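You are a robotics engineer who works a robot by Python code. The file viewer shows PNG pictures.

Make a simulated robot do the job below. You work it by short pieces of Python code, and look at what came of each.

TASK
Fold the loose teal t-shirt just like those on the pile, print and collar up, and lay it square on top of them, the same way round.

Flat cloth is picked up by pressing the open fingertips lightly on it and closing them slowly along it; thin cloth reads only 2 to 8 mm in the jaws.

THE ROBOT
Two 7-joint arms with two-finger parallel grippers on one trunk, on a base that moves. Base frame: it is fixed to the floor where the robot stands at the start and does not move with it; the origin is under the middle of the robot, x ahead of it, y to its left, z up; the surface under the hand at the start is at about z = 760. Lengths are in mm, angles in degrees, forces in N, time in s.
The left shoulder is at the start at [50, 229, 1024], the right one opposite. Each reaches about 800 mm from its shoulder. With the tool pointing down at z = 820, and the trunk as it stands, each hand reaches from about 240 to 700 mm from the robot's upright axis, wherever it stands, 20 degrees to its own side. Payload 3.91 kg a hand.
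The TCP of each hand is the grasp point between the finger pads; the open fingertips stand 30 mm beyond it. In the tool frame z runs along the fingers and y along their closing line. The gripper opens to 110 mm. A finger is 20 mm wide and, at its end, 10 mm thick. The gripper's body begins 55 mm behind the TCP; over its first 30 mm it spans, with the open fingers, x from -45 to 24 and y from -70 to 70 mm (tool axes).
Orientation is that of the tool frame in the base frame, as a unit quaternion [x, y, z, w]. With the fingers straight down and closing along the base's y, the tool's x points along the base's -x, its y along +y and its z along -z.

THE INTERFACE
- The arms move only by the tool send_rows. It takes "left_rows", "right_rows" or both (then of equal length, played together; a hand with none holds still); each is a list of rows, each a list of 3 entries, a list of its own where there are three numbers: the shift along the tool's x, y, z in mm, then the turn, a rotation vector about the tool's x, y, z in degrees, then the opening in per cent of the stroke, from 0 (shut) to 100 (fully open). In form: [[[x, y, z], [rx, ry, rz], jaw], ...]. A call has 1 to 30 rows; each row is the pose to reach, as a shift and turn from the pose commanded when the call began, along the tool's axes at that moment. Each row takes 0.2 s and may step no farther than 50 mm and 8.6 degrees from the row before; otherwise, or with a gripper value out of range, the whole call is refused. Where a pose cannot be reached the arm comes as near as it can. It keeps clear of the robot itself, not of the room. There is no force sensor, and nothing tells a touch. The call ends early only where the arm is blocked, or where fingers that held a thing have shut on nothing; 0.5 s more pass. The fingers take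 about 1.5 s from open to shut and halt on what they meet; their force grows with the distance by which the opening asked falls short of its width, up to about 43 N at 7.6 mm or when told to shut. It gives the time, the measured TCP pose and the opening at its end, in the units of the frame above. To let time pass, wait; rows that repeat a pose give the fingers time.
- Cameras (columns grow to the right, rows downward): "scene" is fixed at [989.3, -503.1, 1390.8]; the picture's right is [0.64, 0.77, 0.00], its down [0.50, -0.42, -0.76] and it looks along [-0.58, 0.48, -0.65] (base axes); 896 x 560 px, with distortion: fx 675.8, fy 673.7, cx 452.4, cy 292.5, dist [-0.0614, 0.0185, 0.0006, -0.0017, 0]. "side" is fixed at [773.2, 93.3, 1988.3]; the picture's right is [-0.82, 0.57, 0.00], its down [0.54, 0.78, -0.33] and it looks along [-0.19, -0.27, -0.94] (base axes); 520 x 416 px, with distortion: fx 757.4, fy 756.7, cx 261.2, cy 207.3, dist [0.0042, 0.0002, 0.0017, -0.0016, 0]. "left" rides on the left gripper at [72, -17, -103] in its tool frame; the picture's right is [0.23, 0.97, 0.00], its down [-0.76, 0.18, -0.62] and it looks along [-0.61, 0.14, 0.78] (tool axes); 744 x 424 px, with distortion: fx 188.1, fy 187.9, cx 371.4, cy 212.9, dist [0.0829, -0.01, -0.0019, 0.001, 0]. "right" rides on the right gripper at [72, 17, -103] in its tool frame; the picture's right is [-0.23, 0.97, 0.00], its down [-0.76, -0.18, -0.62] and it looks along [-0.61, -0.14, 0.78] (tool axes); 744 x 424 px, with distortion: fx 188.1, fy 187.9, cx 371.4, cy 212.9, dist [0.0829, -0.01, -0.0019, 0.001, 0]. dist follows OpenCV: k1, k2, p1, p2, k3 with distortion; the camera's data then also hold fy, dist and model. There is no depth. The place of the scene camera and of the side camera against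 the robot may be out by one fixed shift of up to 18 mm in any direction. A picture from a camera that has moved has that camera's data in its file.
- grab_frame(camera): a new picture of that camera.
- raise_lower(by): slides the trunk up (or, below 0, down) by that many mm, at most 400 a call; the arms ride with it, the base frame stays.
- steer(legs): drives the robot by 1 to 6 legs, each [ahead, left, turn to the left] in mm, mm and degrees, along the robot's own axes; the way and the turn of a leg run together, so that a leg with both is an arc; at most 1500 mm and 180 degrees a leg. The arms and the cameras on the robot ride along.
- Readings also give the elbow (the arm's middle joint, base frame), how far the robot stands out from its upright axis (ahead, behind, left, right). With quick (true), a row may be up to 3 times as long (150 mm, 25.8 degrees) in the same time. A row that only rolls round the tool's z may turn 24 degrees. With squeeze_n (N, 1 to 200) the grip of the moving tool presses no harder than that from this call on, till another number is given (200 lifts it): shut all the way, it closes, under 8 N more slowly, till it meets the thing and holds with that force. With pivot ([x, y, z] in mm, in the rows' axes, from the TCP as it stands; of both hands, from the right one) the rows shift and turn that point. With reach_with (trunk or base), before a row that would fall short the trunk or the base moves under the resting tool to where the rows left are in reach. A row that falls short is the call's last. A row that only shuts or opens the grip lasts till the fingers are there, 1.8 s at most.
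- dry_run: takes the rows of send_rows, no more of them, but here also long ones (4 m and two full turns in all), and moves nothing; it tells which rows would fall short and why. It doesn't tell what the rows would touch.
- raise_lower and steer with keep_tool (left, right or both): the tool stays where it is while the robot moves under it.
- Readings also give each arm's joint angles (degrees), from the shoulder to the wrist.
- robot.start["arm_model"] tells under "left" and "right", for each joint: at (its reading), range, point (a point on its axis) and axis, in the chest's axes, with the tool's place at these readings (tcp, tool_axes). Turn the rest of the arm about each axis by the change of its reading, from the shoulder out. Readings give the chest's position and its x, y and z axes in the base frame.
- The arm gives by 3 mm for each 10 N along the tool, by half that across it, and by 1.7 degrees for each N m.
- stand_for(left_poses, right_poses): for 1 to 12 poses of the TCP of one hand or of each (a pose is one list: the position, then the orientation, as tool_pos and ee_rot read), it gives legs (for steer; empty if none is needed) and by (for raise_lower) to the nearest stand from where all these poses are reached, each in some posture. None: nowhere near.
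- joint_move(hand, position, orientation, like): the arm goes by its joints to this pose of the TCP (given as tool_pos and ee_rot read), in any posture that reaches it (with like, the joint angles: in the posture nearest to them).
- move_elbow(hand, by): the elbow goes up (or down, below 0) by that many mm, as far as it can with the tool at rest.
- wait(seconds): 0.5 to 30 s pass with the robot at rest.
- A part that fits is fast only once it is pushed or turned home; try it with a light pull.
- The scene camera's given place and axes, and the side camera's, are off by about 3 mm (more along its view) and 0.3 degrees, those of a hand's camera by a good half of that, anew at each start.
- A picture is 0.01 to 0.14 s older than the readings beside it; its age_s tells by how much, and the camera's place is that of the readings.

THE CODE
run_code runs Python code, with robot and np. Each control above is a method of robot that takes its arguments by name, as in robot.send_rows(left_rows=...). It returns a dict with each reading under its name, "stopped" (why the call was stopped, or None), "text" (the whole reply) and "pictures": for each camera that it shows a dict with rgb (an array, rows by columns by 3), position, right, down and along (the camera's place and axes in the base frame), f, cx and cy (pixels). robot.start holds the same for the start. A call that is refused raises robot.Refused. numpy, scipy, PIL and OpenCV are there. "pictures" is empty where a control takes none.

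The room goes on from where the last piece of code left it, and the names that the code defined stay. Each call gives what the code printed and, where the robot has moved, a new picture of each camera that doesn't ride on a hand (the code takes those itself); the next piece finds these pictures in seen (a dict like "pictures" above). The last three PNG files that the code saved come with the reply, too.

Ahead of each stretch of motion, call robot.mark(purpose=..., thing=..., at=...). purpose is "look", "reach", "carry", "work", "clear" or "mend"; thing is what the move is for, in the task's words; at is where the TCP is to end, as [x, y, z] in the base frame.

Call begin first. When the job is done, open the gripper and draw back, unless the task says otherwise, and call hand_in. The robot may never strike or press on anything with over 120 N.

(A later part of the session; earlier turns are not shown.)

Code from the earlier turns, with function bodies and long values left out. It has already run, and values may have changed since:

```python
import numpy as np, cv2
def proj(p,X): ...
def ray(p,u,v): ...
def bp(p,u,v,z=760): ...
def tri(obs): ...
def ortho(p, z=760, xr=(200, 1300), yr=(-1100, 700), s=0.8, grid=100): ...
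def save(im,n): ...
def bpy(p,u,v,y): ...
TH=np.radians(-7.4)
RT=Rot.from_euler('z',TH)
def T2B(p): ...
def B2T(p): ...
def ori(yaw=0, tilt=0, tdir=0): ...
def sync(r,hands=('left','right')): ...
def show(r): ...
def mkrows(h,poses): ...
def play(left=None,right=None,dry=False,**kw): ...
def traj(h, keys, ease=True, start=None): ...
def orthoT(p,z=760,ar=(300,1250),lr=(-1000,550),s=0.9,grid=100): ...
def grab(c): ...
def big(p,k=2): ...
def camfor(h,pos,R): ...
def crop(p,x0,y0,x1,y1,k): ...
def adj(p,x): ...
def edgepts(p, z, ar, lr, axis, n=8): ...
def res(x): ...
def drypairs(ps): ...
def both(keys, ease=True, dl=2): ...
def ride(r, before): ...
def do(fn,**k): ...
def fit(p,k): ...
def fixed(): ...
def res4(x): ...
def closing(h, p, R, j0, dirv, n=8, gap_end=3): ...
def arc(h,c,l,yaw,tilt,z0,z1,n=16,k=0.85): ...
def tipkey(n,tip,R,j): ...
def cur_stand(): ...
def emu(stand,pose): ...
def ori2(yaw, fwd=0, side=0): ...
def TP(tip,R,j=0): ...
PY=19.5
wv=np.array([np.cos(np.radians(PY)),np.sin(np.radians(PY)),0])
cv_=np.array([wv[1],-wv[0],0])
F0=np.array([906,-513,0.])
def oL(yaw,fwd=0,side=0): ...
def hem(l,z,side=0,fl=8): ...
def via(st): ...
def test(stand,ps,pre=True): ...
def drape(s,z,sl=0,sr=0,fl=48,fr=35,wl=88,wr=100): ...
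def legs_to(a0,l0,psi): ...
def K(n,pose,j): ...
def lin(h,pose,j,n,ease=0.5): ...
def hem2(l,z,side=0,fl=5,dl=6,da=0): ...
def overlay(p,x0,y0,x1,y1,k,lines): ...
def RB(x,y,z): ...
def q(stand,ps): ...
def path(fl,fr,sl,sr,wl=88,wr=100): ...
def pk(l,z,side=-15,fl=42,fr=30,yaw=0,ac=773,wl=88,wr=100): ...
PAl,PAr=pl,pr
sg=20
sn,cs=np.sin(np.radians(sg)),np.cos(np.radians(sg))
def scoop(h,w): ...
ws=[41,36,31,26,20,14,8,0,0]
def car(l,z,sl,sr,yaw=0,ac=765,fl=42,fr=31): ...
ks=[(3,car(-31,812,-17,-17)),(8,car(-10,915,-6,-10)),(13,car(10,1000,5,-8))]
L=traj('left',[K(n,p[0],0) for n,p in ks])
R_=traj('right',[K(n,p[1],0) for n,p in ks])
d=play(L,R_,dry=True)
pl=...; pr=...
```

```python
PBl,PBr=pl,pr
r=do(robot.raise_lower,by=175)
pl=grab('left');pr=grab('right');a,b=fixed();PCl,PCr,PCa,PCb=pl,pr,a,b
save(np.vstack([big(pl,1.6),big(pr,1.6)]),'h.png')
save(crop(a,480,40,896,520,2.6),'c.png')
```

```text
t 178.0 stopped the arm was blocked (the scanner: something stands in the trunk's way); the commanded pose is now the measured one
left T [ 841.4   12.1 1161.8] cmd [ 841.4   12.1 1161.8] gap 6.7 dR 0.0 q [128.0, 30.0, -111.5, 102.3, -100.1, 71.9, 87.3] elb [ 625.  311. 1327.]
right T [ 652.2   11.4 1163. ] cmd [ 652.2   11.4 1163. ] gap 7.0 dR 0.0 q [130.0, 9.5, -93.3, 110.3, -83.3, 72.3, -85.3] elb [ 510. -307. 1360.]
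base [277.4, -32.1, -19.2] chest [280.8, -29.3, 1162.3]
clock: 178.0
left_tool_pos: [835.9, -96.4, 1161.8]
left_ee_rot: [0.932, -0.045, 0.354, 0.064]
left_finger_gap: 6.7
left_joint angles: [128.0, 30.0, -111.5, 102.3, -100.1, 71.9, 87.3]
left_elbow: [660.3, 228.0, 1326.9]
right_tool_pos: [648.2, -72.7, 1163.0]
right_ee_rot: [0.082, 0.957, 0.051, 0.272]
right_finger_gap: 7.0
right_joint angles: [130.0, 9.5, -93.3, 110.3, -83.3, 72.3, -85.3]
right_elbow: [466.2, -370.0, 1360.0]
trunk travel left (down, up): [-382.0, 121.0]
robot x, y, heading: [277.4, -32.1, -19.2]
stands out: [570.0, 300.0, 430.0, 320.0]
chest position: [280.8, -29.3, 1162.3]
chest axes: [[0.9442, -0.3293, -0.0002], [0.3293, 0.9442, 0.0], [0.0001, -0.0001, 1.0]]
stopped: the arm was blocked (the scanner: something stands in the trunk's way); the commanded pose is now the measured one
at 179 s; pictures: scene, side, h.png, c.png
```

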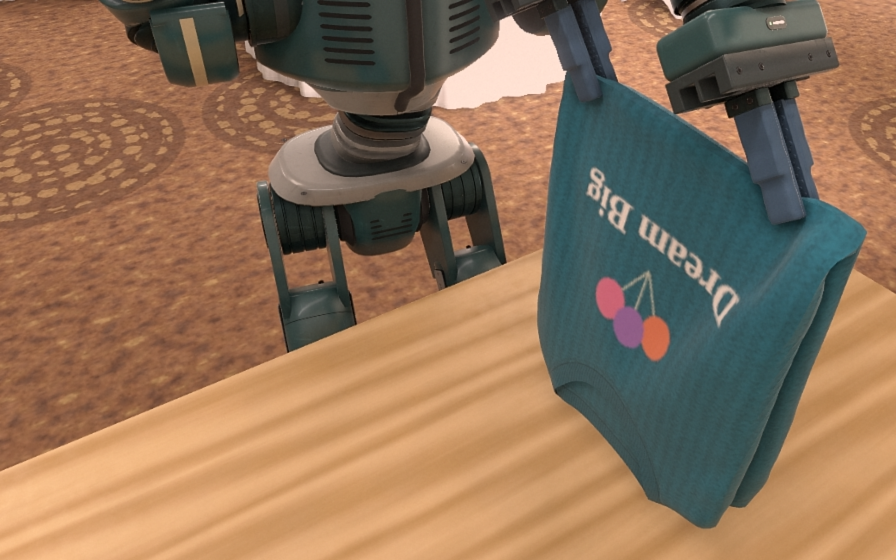

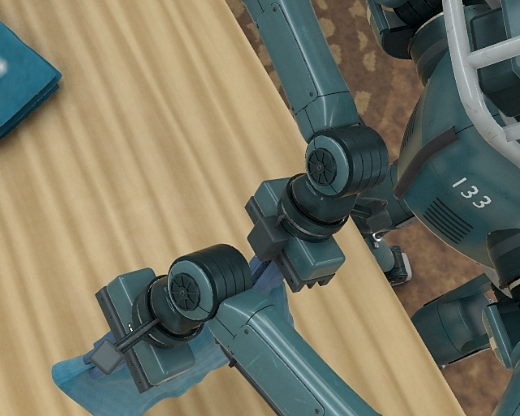

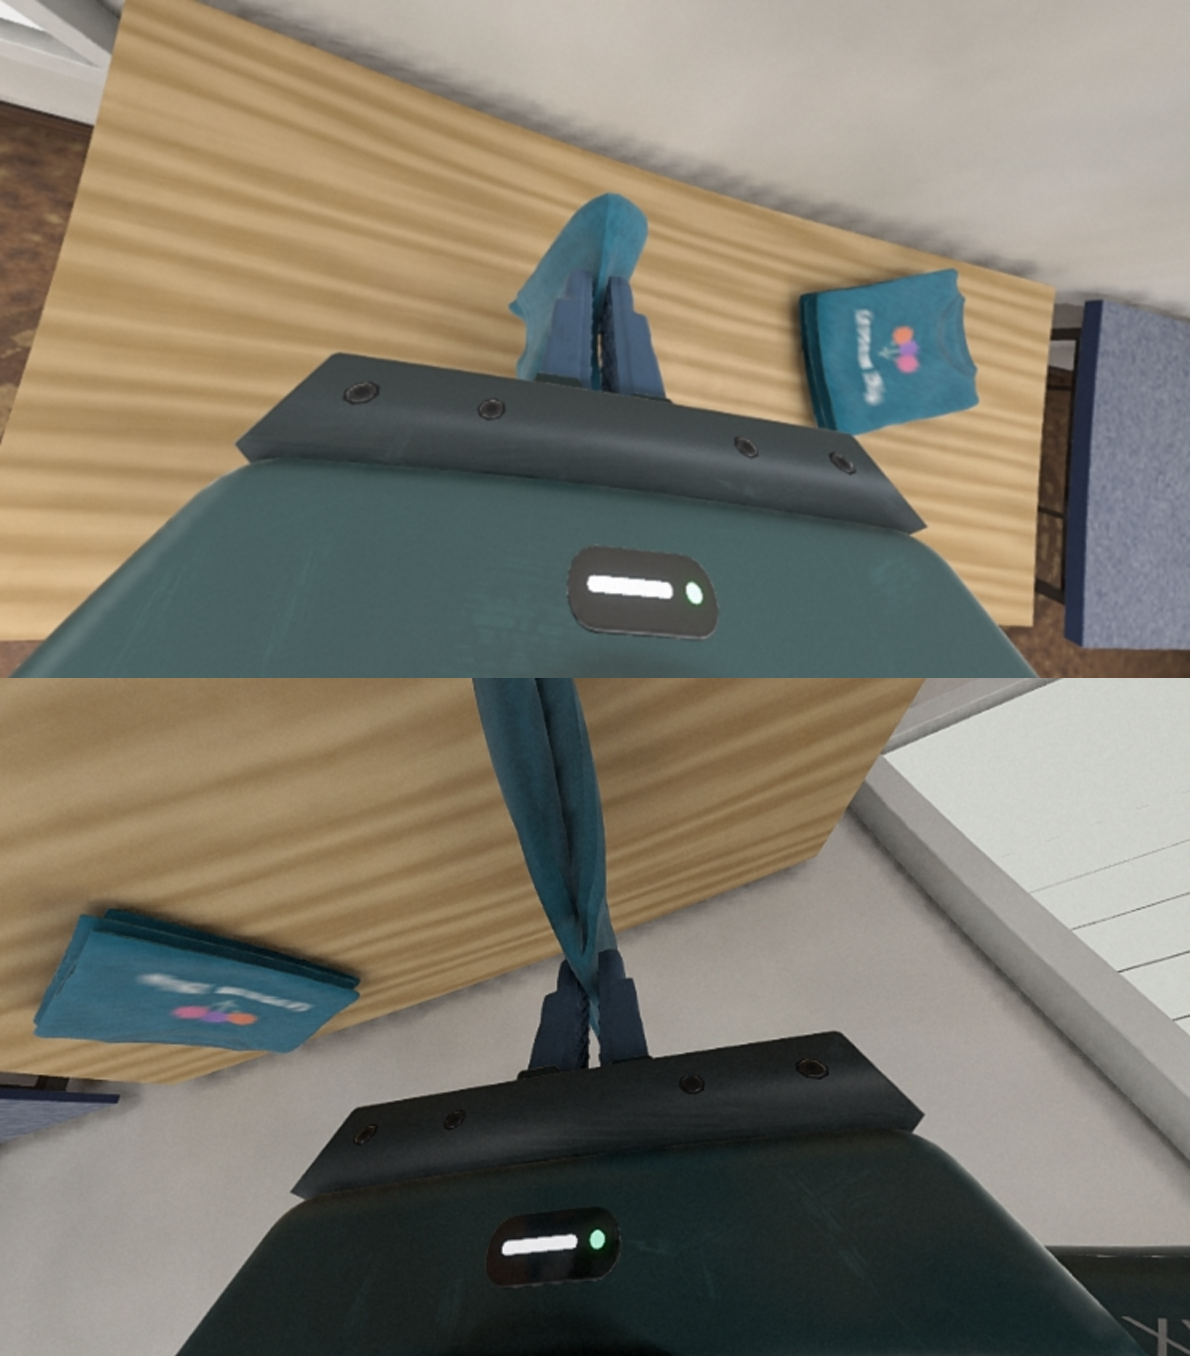

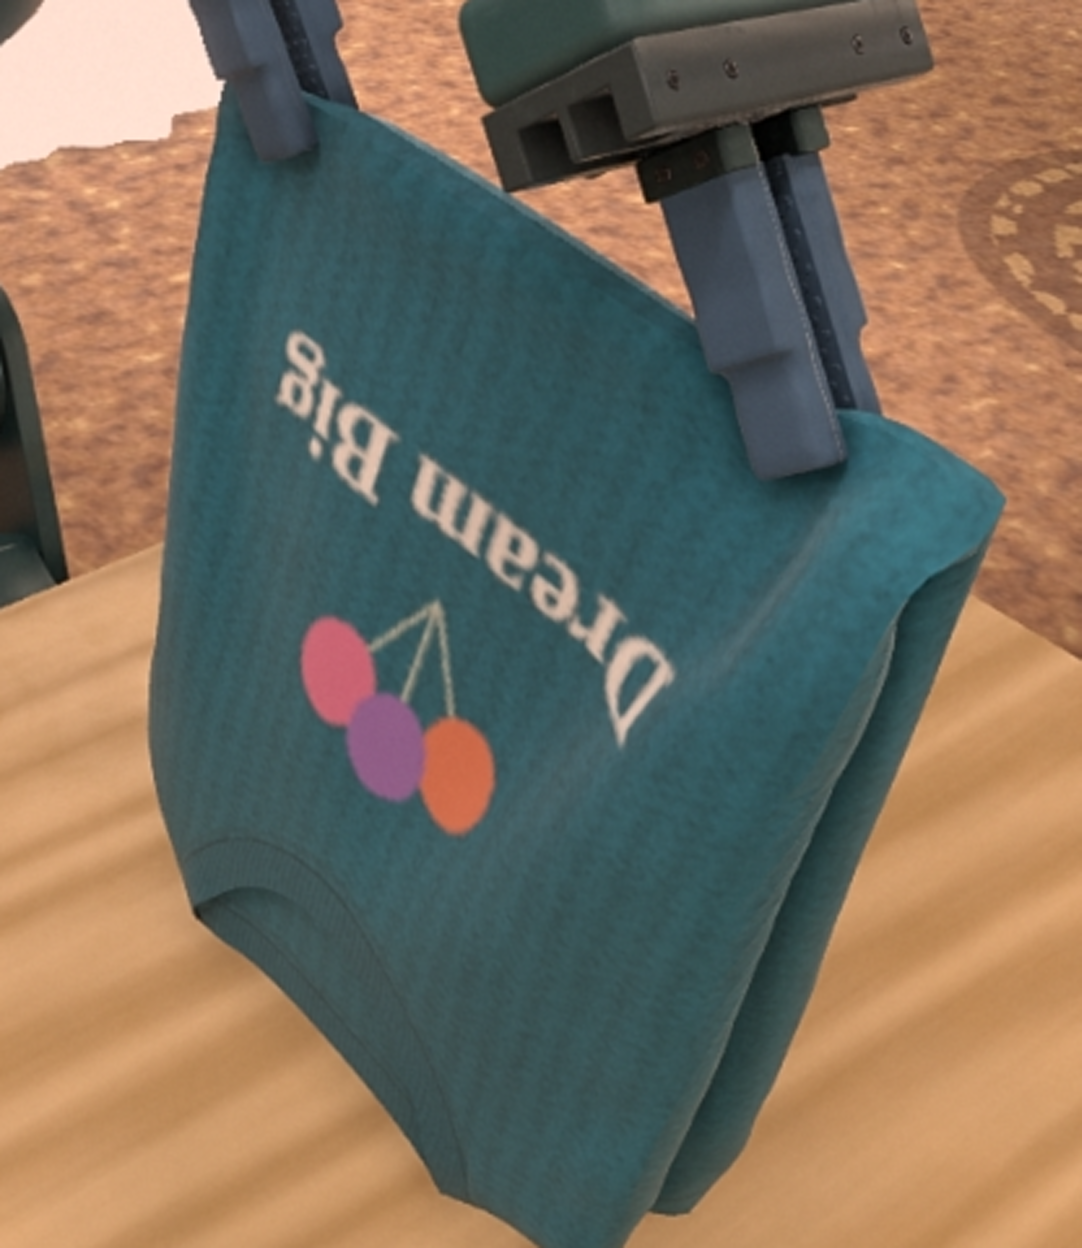

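```python
def plane(p,O,ex,ey,xr,yr,s=2,grid=50):
    W=int((xr[1]-xr[0])*s);H=int((yr[1]-yr[0])*s)
    ii,jj=np.mgrid[0:H,0:W]
    X=np.array(O,float)+(xr[0]+jj/s)[...,None]*np.array(ex,float)+(yr[1]-ii/s)[...,None]*np.array(ey,float)
    u,v=proj(p,X@RT.as_matrix().T)
    im=cv2.remap(p['rgb'],u.astype('f4'),v.astype('f4'),cv2.INTER_CUBIC);ov=im.copy()
    for x in range(int(np.ceil(xr[0]/grid)*grid),int(xr[1]),grid):
        j=int(round((x-xr[0])*s));cv2.line(ov,(j,0),(j,H),(255,255,255),1)
        for m in(im,ov):cv2.putText(m,str(x),(j+2,12),0,0.4,(255,255,0),1)
    for y in range(int(np.ceil(yr[0]/grid)*grid),int(yr[1]),grid):
        i=int(round((yr[1]-y)*s));cv2.line(ov,(0,i),(W,i),(255,255,255),1)
        for m in(im,ov):cv2.putText(m,str(y),(2,i-2),0,0.4,(255,255,0),1)
    return cv2.addWeighted(im,0.75,ov,0.25,0)
def pileview(p,z=805,s=2,xr=(-200,200),yr=(-50,420),grid=50): return plane(p,F0+[0,0,z],-wv,cv_,xr,yr,s,grid)
A=plane(PCa,[773,-3,1140],[-1,0,0],[0,0,-1],(-200,200),(-50,420),1.5)
save(np.hstack([A,pileview(PBl,s=1.5),pileview(PCl,s=1.5)]),'o.png')
save(crop(PCb,30,230,330,416,4),'c.png')
```

```text
at 179 s; pictures: o.png, c.png
```

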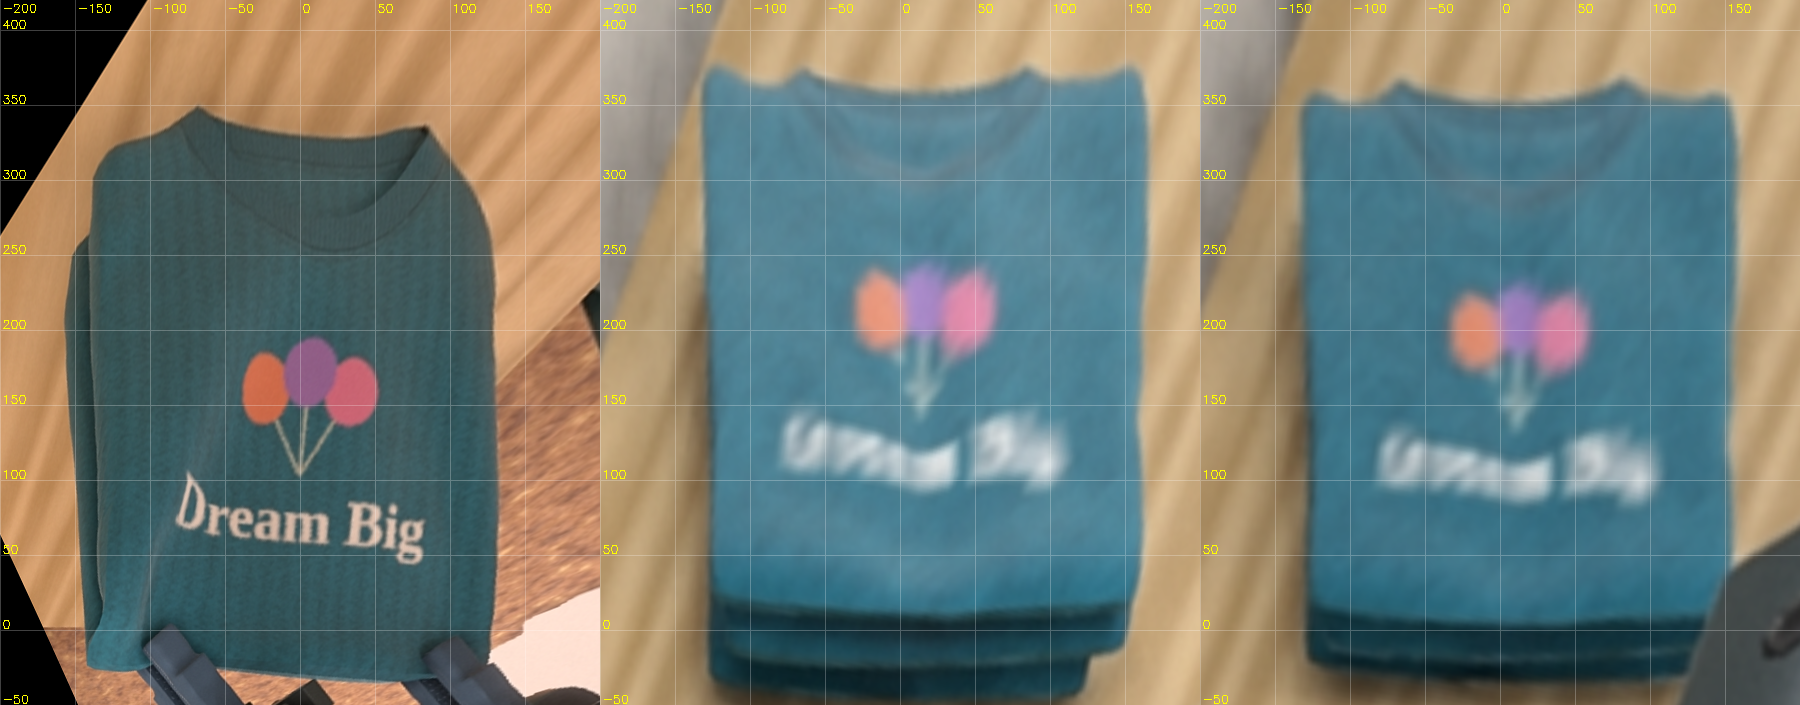

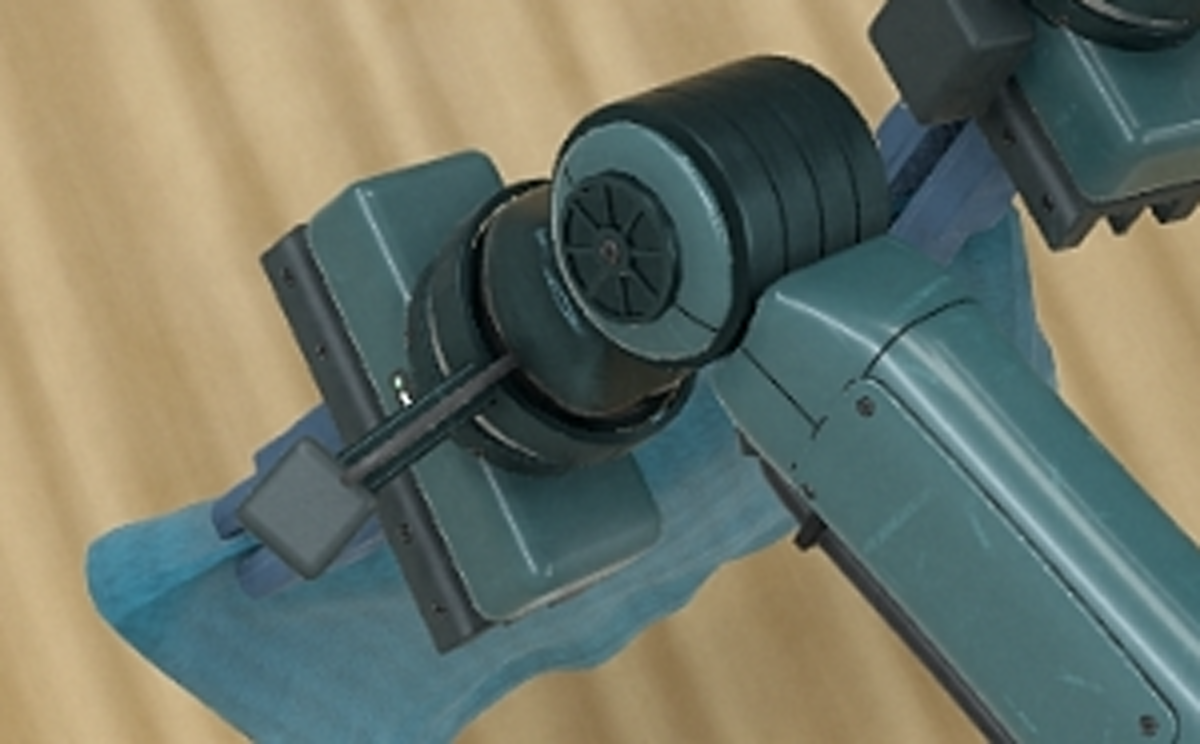

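```python
def hold(c,yaw,sl,sr,fl,fr):
    w=np.array([np.cos(np.radians(yaw)),np.sin(np.radians(yaw)),0]);n=np.array([-w[1],w[0],0]);c=np.array(c,float)
    return TP(c+w*89,oL(yaw,fl,sl)),TP(c-w*105+n*4+[0,0,-2],ori2(yaw,fr,sr))
def dr(s,z,sl,sr,fl=42,fr=31,x=-5,yaw=None):
    return hold(F0+cv_*s+wv*x+[0,0,z],PY if yaw is None else yaw,sl,sr,fl,fr)
for st in [(277,-780,-12,140),(277,-805,-12,140),(277,-820,-12,140),(270,-800,-17,140)]:
  for (fl,fr,sl,sr) in [(48,34,30,-10),(46,34,38,-5),(50,36,32,-10)]:
    ps=[dr(358,1172,sl,sr,fl,fr),dr(340,1125,sl,sr,fl,fr),dr(280,1060,sl,sr,fl-2,fr),dr(200,985,30,sr,43,32),dr(150,935,30,sr,42,31)]
    print(st,(fl,fr,sl,sr),q(st,ps))
```

```text
(277, -780, -12, 140) (48, 34, 30, -10) left hand : row 1 (row 1: the arm is stretched; short by 8.0 mm and 1.0 degrees
(277, -780, -12, 140) (46, 34, 38, -5) every row is in reach
(277, -780, -12, 140) (50, 36, 32, -10) every row is in reach
(277, -805, -12, 140) (48, 34, 30, -10) every row is in reach
(277, -805, -12, 140) (46, 34, 38, -5) every row is in reach
(277, -805, -12, 140) (50, 36, 32, -10) every row is in reach
(277, -820, -12, 140) (48, 34, 30, -10) every row is in reach
(277, -820, -12, 140) (46, 34, 38, -5) every row is in reach
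(277, -820, -12, 140) (50, 36, 32, -10) every row is in reach
(270, -800, -17, 140) (48, 34, 30, -10) every row is in reach
(270, -800, -17, 140) (46, 34, 38, -5) right hand : row 5 (row 5: joint 2 at its end ; short by 16.0 mm and 0.0 degrees
(270, -800, -17, 140) (50, 36, 32, -10) every row is in reach
at 179 s; pictures: scene, side
```

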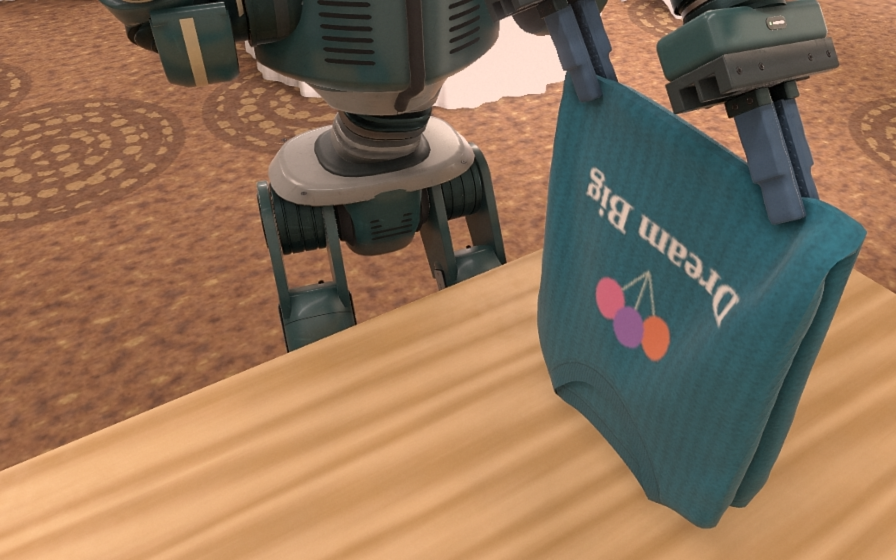

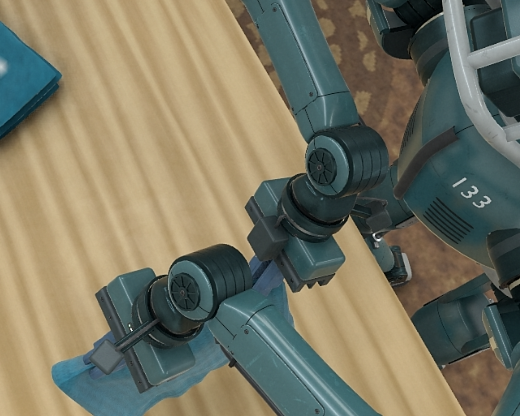

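```python
p=hold([815,-25,1183],PY,22,-10,43,32)
L=lin('left',p[0],0,9,1.0);R_=lin('right',p[1],0,9,1.0)
d=play(L,R_,dry=True)
if 'every row' in d['text']:
    r=play(L,R_)
    a,b=fixed();PDa,PDb=a,b
    c,Rc=cur_stand();psi=np.degrees(Rc.as_euler('xyz')[2]-TH)
    lg=legs_to(276,-792,psi);print(lg)
    r=do(robot.steer,legs=lg)
    c,Rc=cur_stand();print(B2T(c),np.degrees(Rc.as_euler('xyz')[2]-TH))
    pl=grab('left');pr=grab('right');a,b=fixed();PEl,PEr,PEb=pl,pr,b
    save(np.vstack([big(pl,1.6),big(pr,1.6)]),'h.png')
    save(np.hstack([pileview(pl,s=1.5),pileview(pr,s=1.5),pileview(b,s=1.5)]),'o.png')
    save(big(PDa,1.4),'s.png')
```

```text
every row is in reach
t 180.9 stopped None
left T [ 877.1    4.8 1203.8] cmd [ 876.9    5.6 1203.3] gap 6.7 dR 0.3 q [127.5, 26.3, -109.2, 93.0, -103.1, 73.8, 108.1] elb [ 629.  291. 1331.]
right T [ 701.7  -65.3 1206.5] cmd [ 701.2  -65.8 1206.1] gap 7.0 dR 0.3 q [121.9, 26.6, -87.8, 105.1, -77.2, 70.7, -125.0] elb [ 497. -395. 1314.]
base [277.4, -32.1, -19.2] chest [280.7, -29.3, 1162.3]
[[157.8, -783.4, 0.0]]
t 188.7 stopped None
left T [ 870.1 -797.  1203.3] cmd [ 870.1 -797.  1203.3] gap 6.7 dR 0.0 q [127.5, 26.4, -109.2, 93.1, -103.2, 73.8, 108.1] elb [ 621. -511. 1331.]
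right T [ 695.  -868.3 1206.5] cmd [ 695.  -868.3 1206.5] gap 7.0 dR 0.0 q [121.8, 26.6, -87.7, 105.0, -77.1, 70.7, -125.5] elb [  491. -1199.  1314.]
base [171.0, -824.5, -19.5] chest [170.4, -825.3, 1162.3]
[ 275.27577193 -796.47944066 1162.3       ] -11.741597178554342
at 189 s; pictures: scene, side, h.png, o.png, s.png
```

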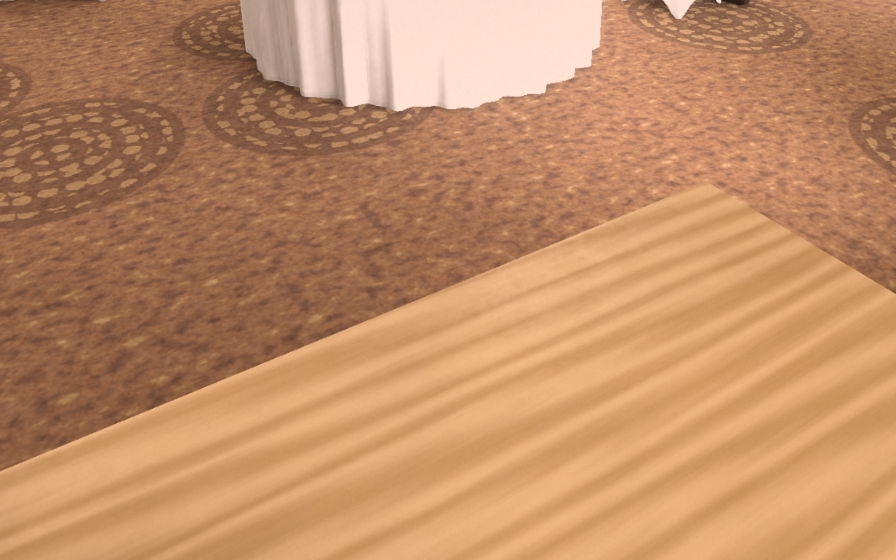

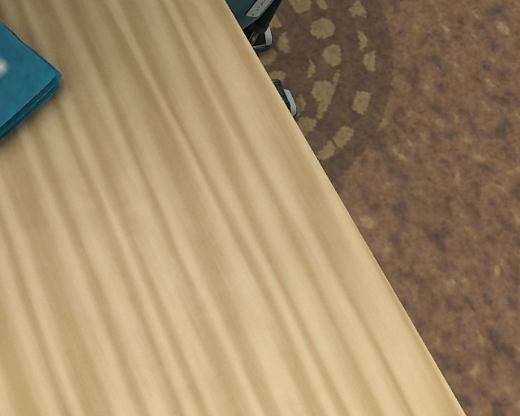

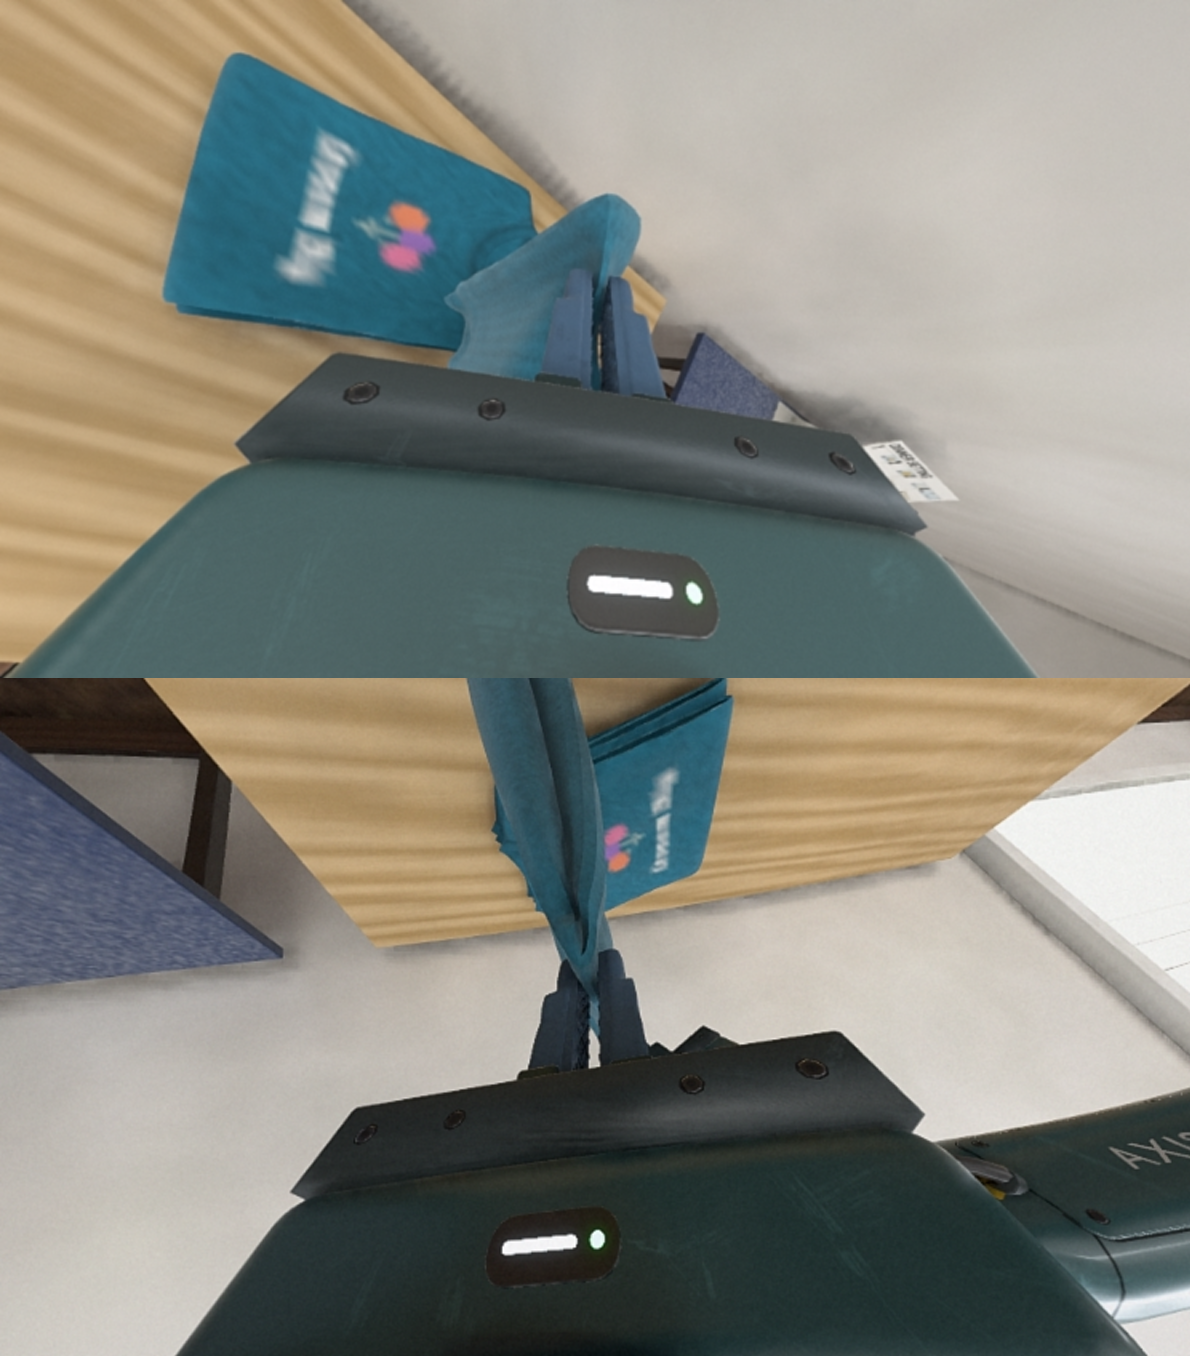

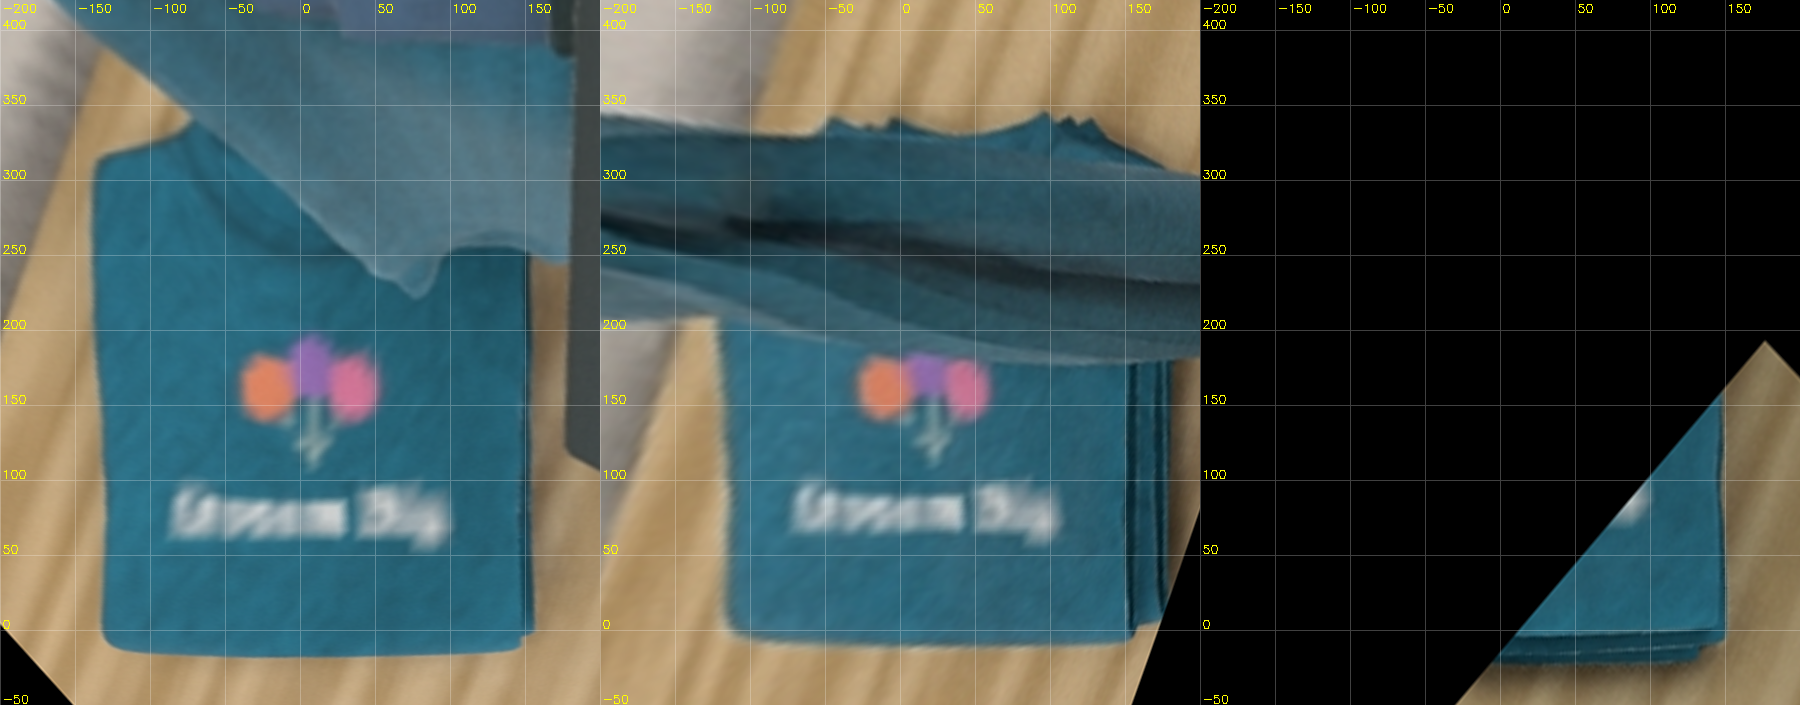

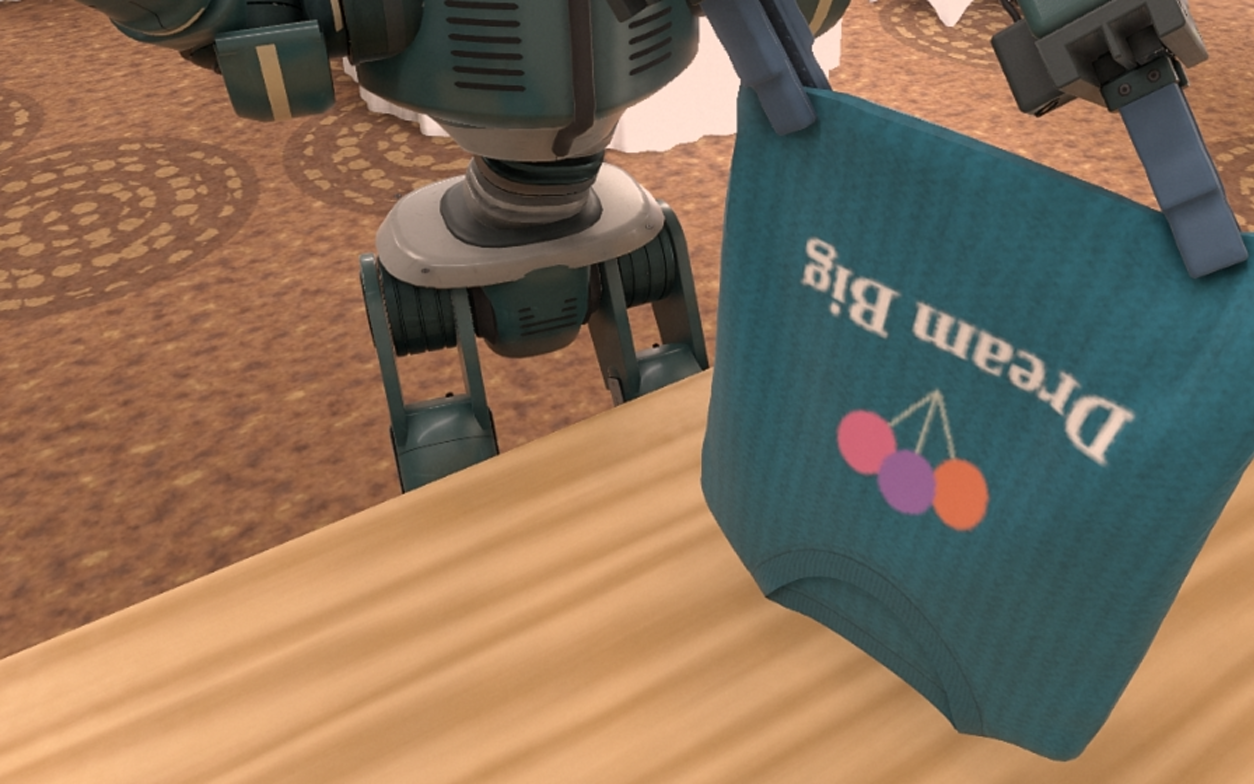

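```python
def PC(X):
    t=B2T(X)-F0;return np.array([-t@wv,t@cv_,t[2]])
def fromPC(x,s,z): return T2B(F0-wv*x+cv_*s+[0,0,z])
def blob(p,guess,kind,r=14):
    u0,v0=proj(p,guess);u0=int(u0);v0=int(v0)
    im=p['rgb'][max(v0-r,0):v0+r,max(u0-r,0):u0+r].astype(float)
    R,G,B=im[...,0],im[...,1],im[...,2]
    m={'o':(R>140)&(R-B>45)&(R-G>35),'k':(R>130)&(R-G>45)&(B-G>10)&(R-B>20)}[kind]
    vv,uu=np.nonzero(m)
    return (p,uu.mean()+max(u0-r,0),vv.mean()+max(v0-r,0)),m.sum()
for kind,g in (('o',fromPC(-20,166,826)),('k',fromPC(38,166,826))):
    ob={}
    for n in ('PBl','PCl','PEl','PEr','PBr','PCr'):
        o,cnt=blob(globals()[n],g,kind,22);ob[n]=o;print(kind,n,cnt,np.round(o[1:],1),PC(globals()[n]['position']).round(),PC(bp(*o,826)).round(1))
    for names in (('PBl','PCl','PEl'),('PBr','PCr','PEr'),('PEl','PEr'),tuple(ob)):
        X,e=tri([ob[n] for n in names]);print(names,PC(X).round(1),e)
```

```text
o PBl 144 [642.4 207.3] [-110. -547. 1147.] [-17.2 165.2 826. ]
o PCl 114 [564.6 214.4] [-111. -548. 1286.] [ -4.  165.7 826. ]
o PEl 259 [255. 136.] [ 146.  194. 1314.] [-13.8 162.  826. ]
o PEr 89 [386.1 114.2] [ 433.  256. 1258.] [ 12.2 166.2 826. ]
o PBr 64 [142.7 257.6] [ 170. -627. 1076.] [ -6.2 136.2 826. ]
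o PCr 70 [150.3 212.4] [ 169. -628. 1216.] [ -6.6 146.8 826. ]
('PBl', 'PCl', 'PEl') [-11.7 161.9 828.3] [5.9, 7.1, 1.3]
('PBr', 'PCr', 'PEr') [ -9.  163.6 814.6] [4.3, 3.1, 7.3]
('PEl', 'PEr') [-26.7 158.7 786.2] [0.7, 0.7]
('PBl', 'PCl', 'PEl', 'PEr', 'PBr', 'PCr') [-10.  164.2 819.8] [9.2, 8.7, 6.0, 11.7, 3.6, 2.3]
k PBl 147 [646.  228.7] [-110. -547. 1147.] [ 32.7 164.9 826. ]
k PCl 76 [566.4 225.7] [-111. -548. 1286.] [ 31. 165. 826.]
k PEl 230 [250.6 158.8] [ 146.  194. 1314.] [ 36.6 162.8 826. ]
k PEr 87 [384.  99.] [ 433.  256. 1258.] [ 58.9 166.2 826. ]
k PBr 65 [107.5 258. ] [ 170. -627. 1076.] [ 45.5 137.5 826. ]
k PCr 73 [119.2 208.4] [ 169. -628. 1216.] [ 45.7 147.7 826. ]
('PBl', 'PCl', 'PEl') [ 33.3 163.7 826.1] [0.9, 2.5, 3.4]
('PBr', 'PCr', 'PEr') [ 43.9 164.1 815.9] [3.1, 1.9, 4.8]
('PEl', 'PEr') [ 29.1 159.8 791.7] [0.8, 0.8]
('PBl', 'PCl', 'PEl', 'PEr', 'PBr', 'PCr') [ 38.6 166.2 818.6] [7.9, 8.7, 5.2, 11.0, 3.1, 4.6]
at 189 s; pictures: none, as the robot has not moved
```

```python
ims=[orthoT(p,760,(380,1260),(-1230,-350),0.8) for p in (PCl,PEl,PEr,PCr)]
save(np.vstack([np.hstack(ims[:2]),np.hstack(ims[2:])]),'o.png')
save(crop(PAr,0,300,200,424,6),'c.png')
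```

```text
at 189 s; pictures: o.png, c.png
```

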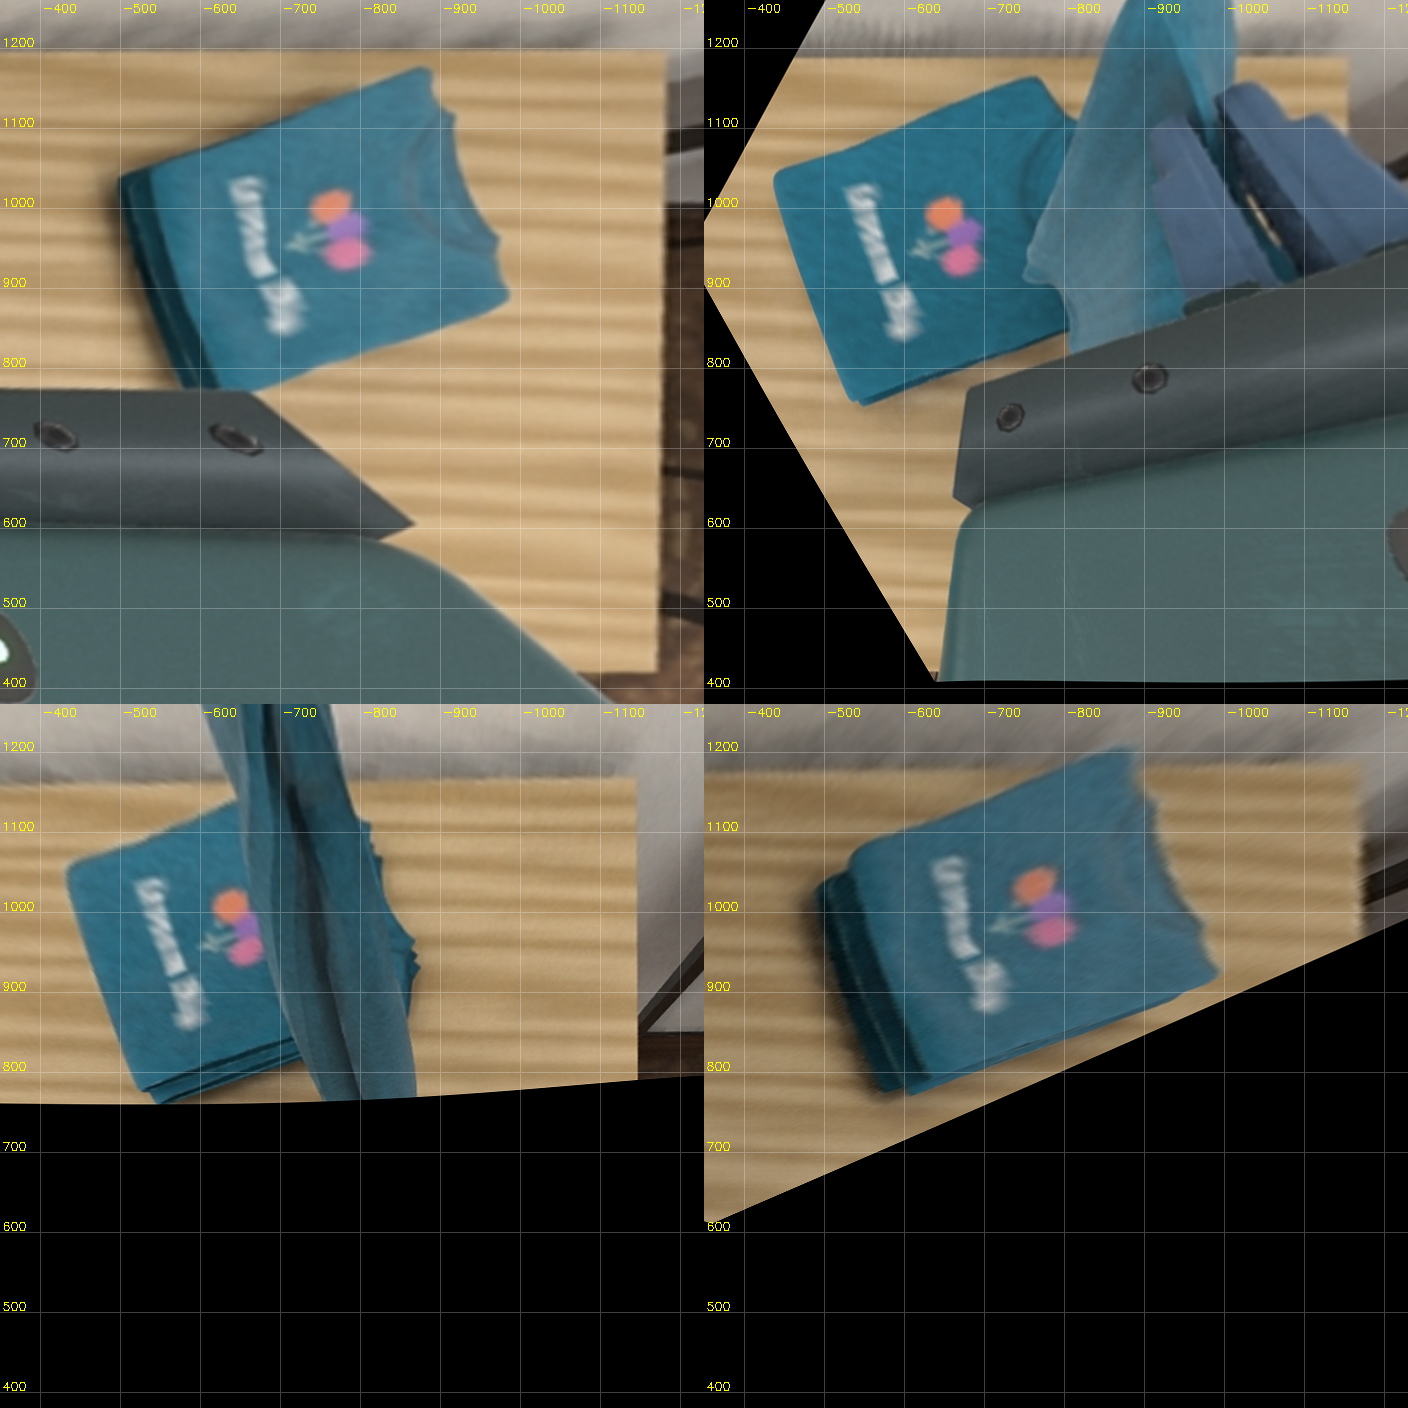

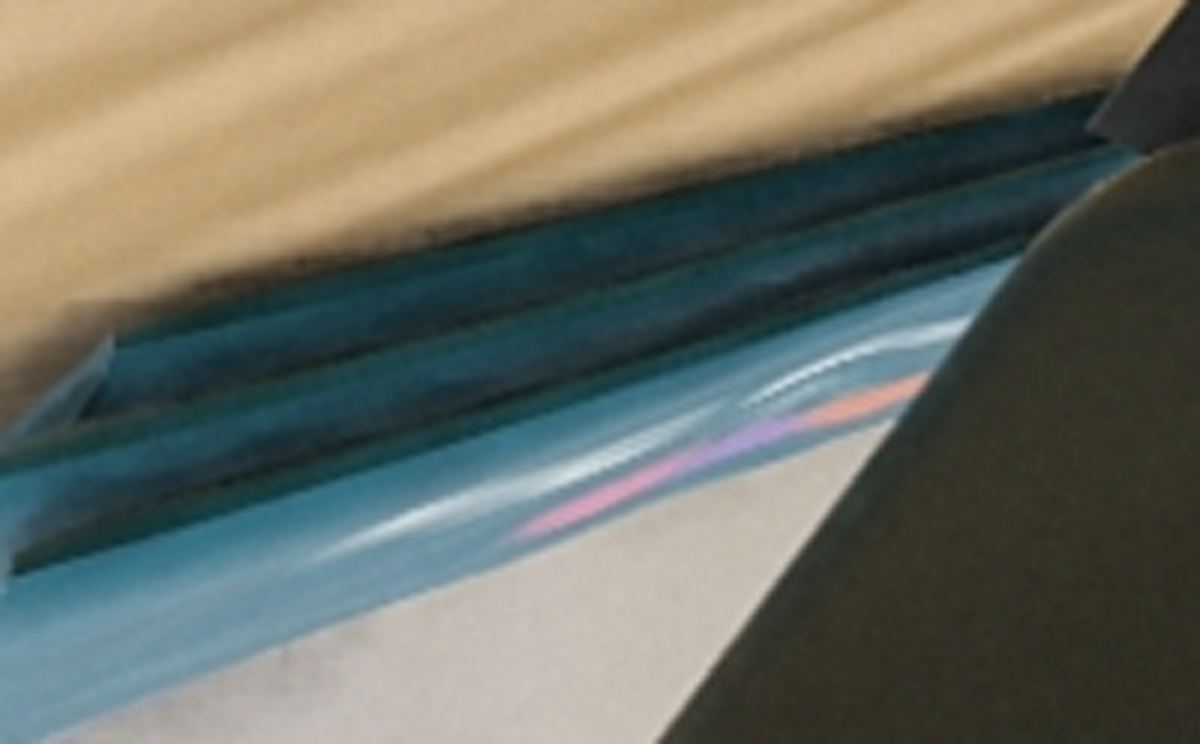

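```python
p=dr(347,1178,32,-8,47,34,x=-8)
L=lin('left',p[0],0,13,1.0);R_=lin('right',p[1],0,13,1.0)
d=play(L,R_,dry=True)
if 'every row' in d['text']:
    r=play(L,R_)
    pl=grab('left');pr=grab('right');PFl,PFr=pl,pr
    save(np.vstack([big(pl,1.6),big(pr,1.6)]),'h.png')
    save(np.hstack([pileview(pl,815,s=1.8),pileview(pr,815,s=1.8)]),'o.png')
    print(PC(pl['position']),PC(pr['position']))
```

```text
every row is in reach
t 195.5 stopped None
left T [1073.3 -809.6 1196. ] cmd [1073.9 -810.2 1195.4] gap 6.7 dR 0.3 q [106.6, 3.4, -102.5, 25.5, -100.5, 51.9, 74.7] elb [ 664. -645. 1247.]
right T [ 899.5 -883.4 1200.4] cmd [ 899.3 -882.9 1200.6] gap 7.0 dR 0.3 q [110.5, 3.8, -88.2, 49.1, -79.0, 71.1, -161.1] elb [  562. -1092.  1272.]
base [171.0, -824.6, -19.5] chest [170.4, -825.8, 1162.3]
[ -33.36161816  256.16832876 1292.5       ] [ 247.03739908  334.73703201 1247.9       ]
at 196 s; pictures: scene, side, h.png, o.png
```

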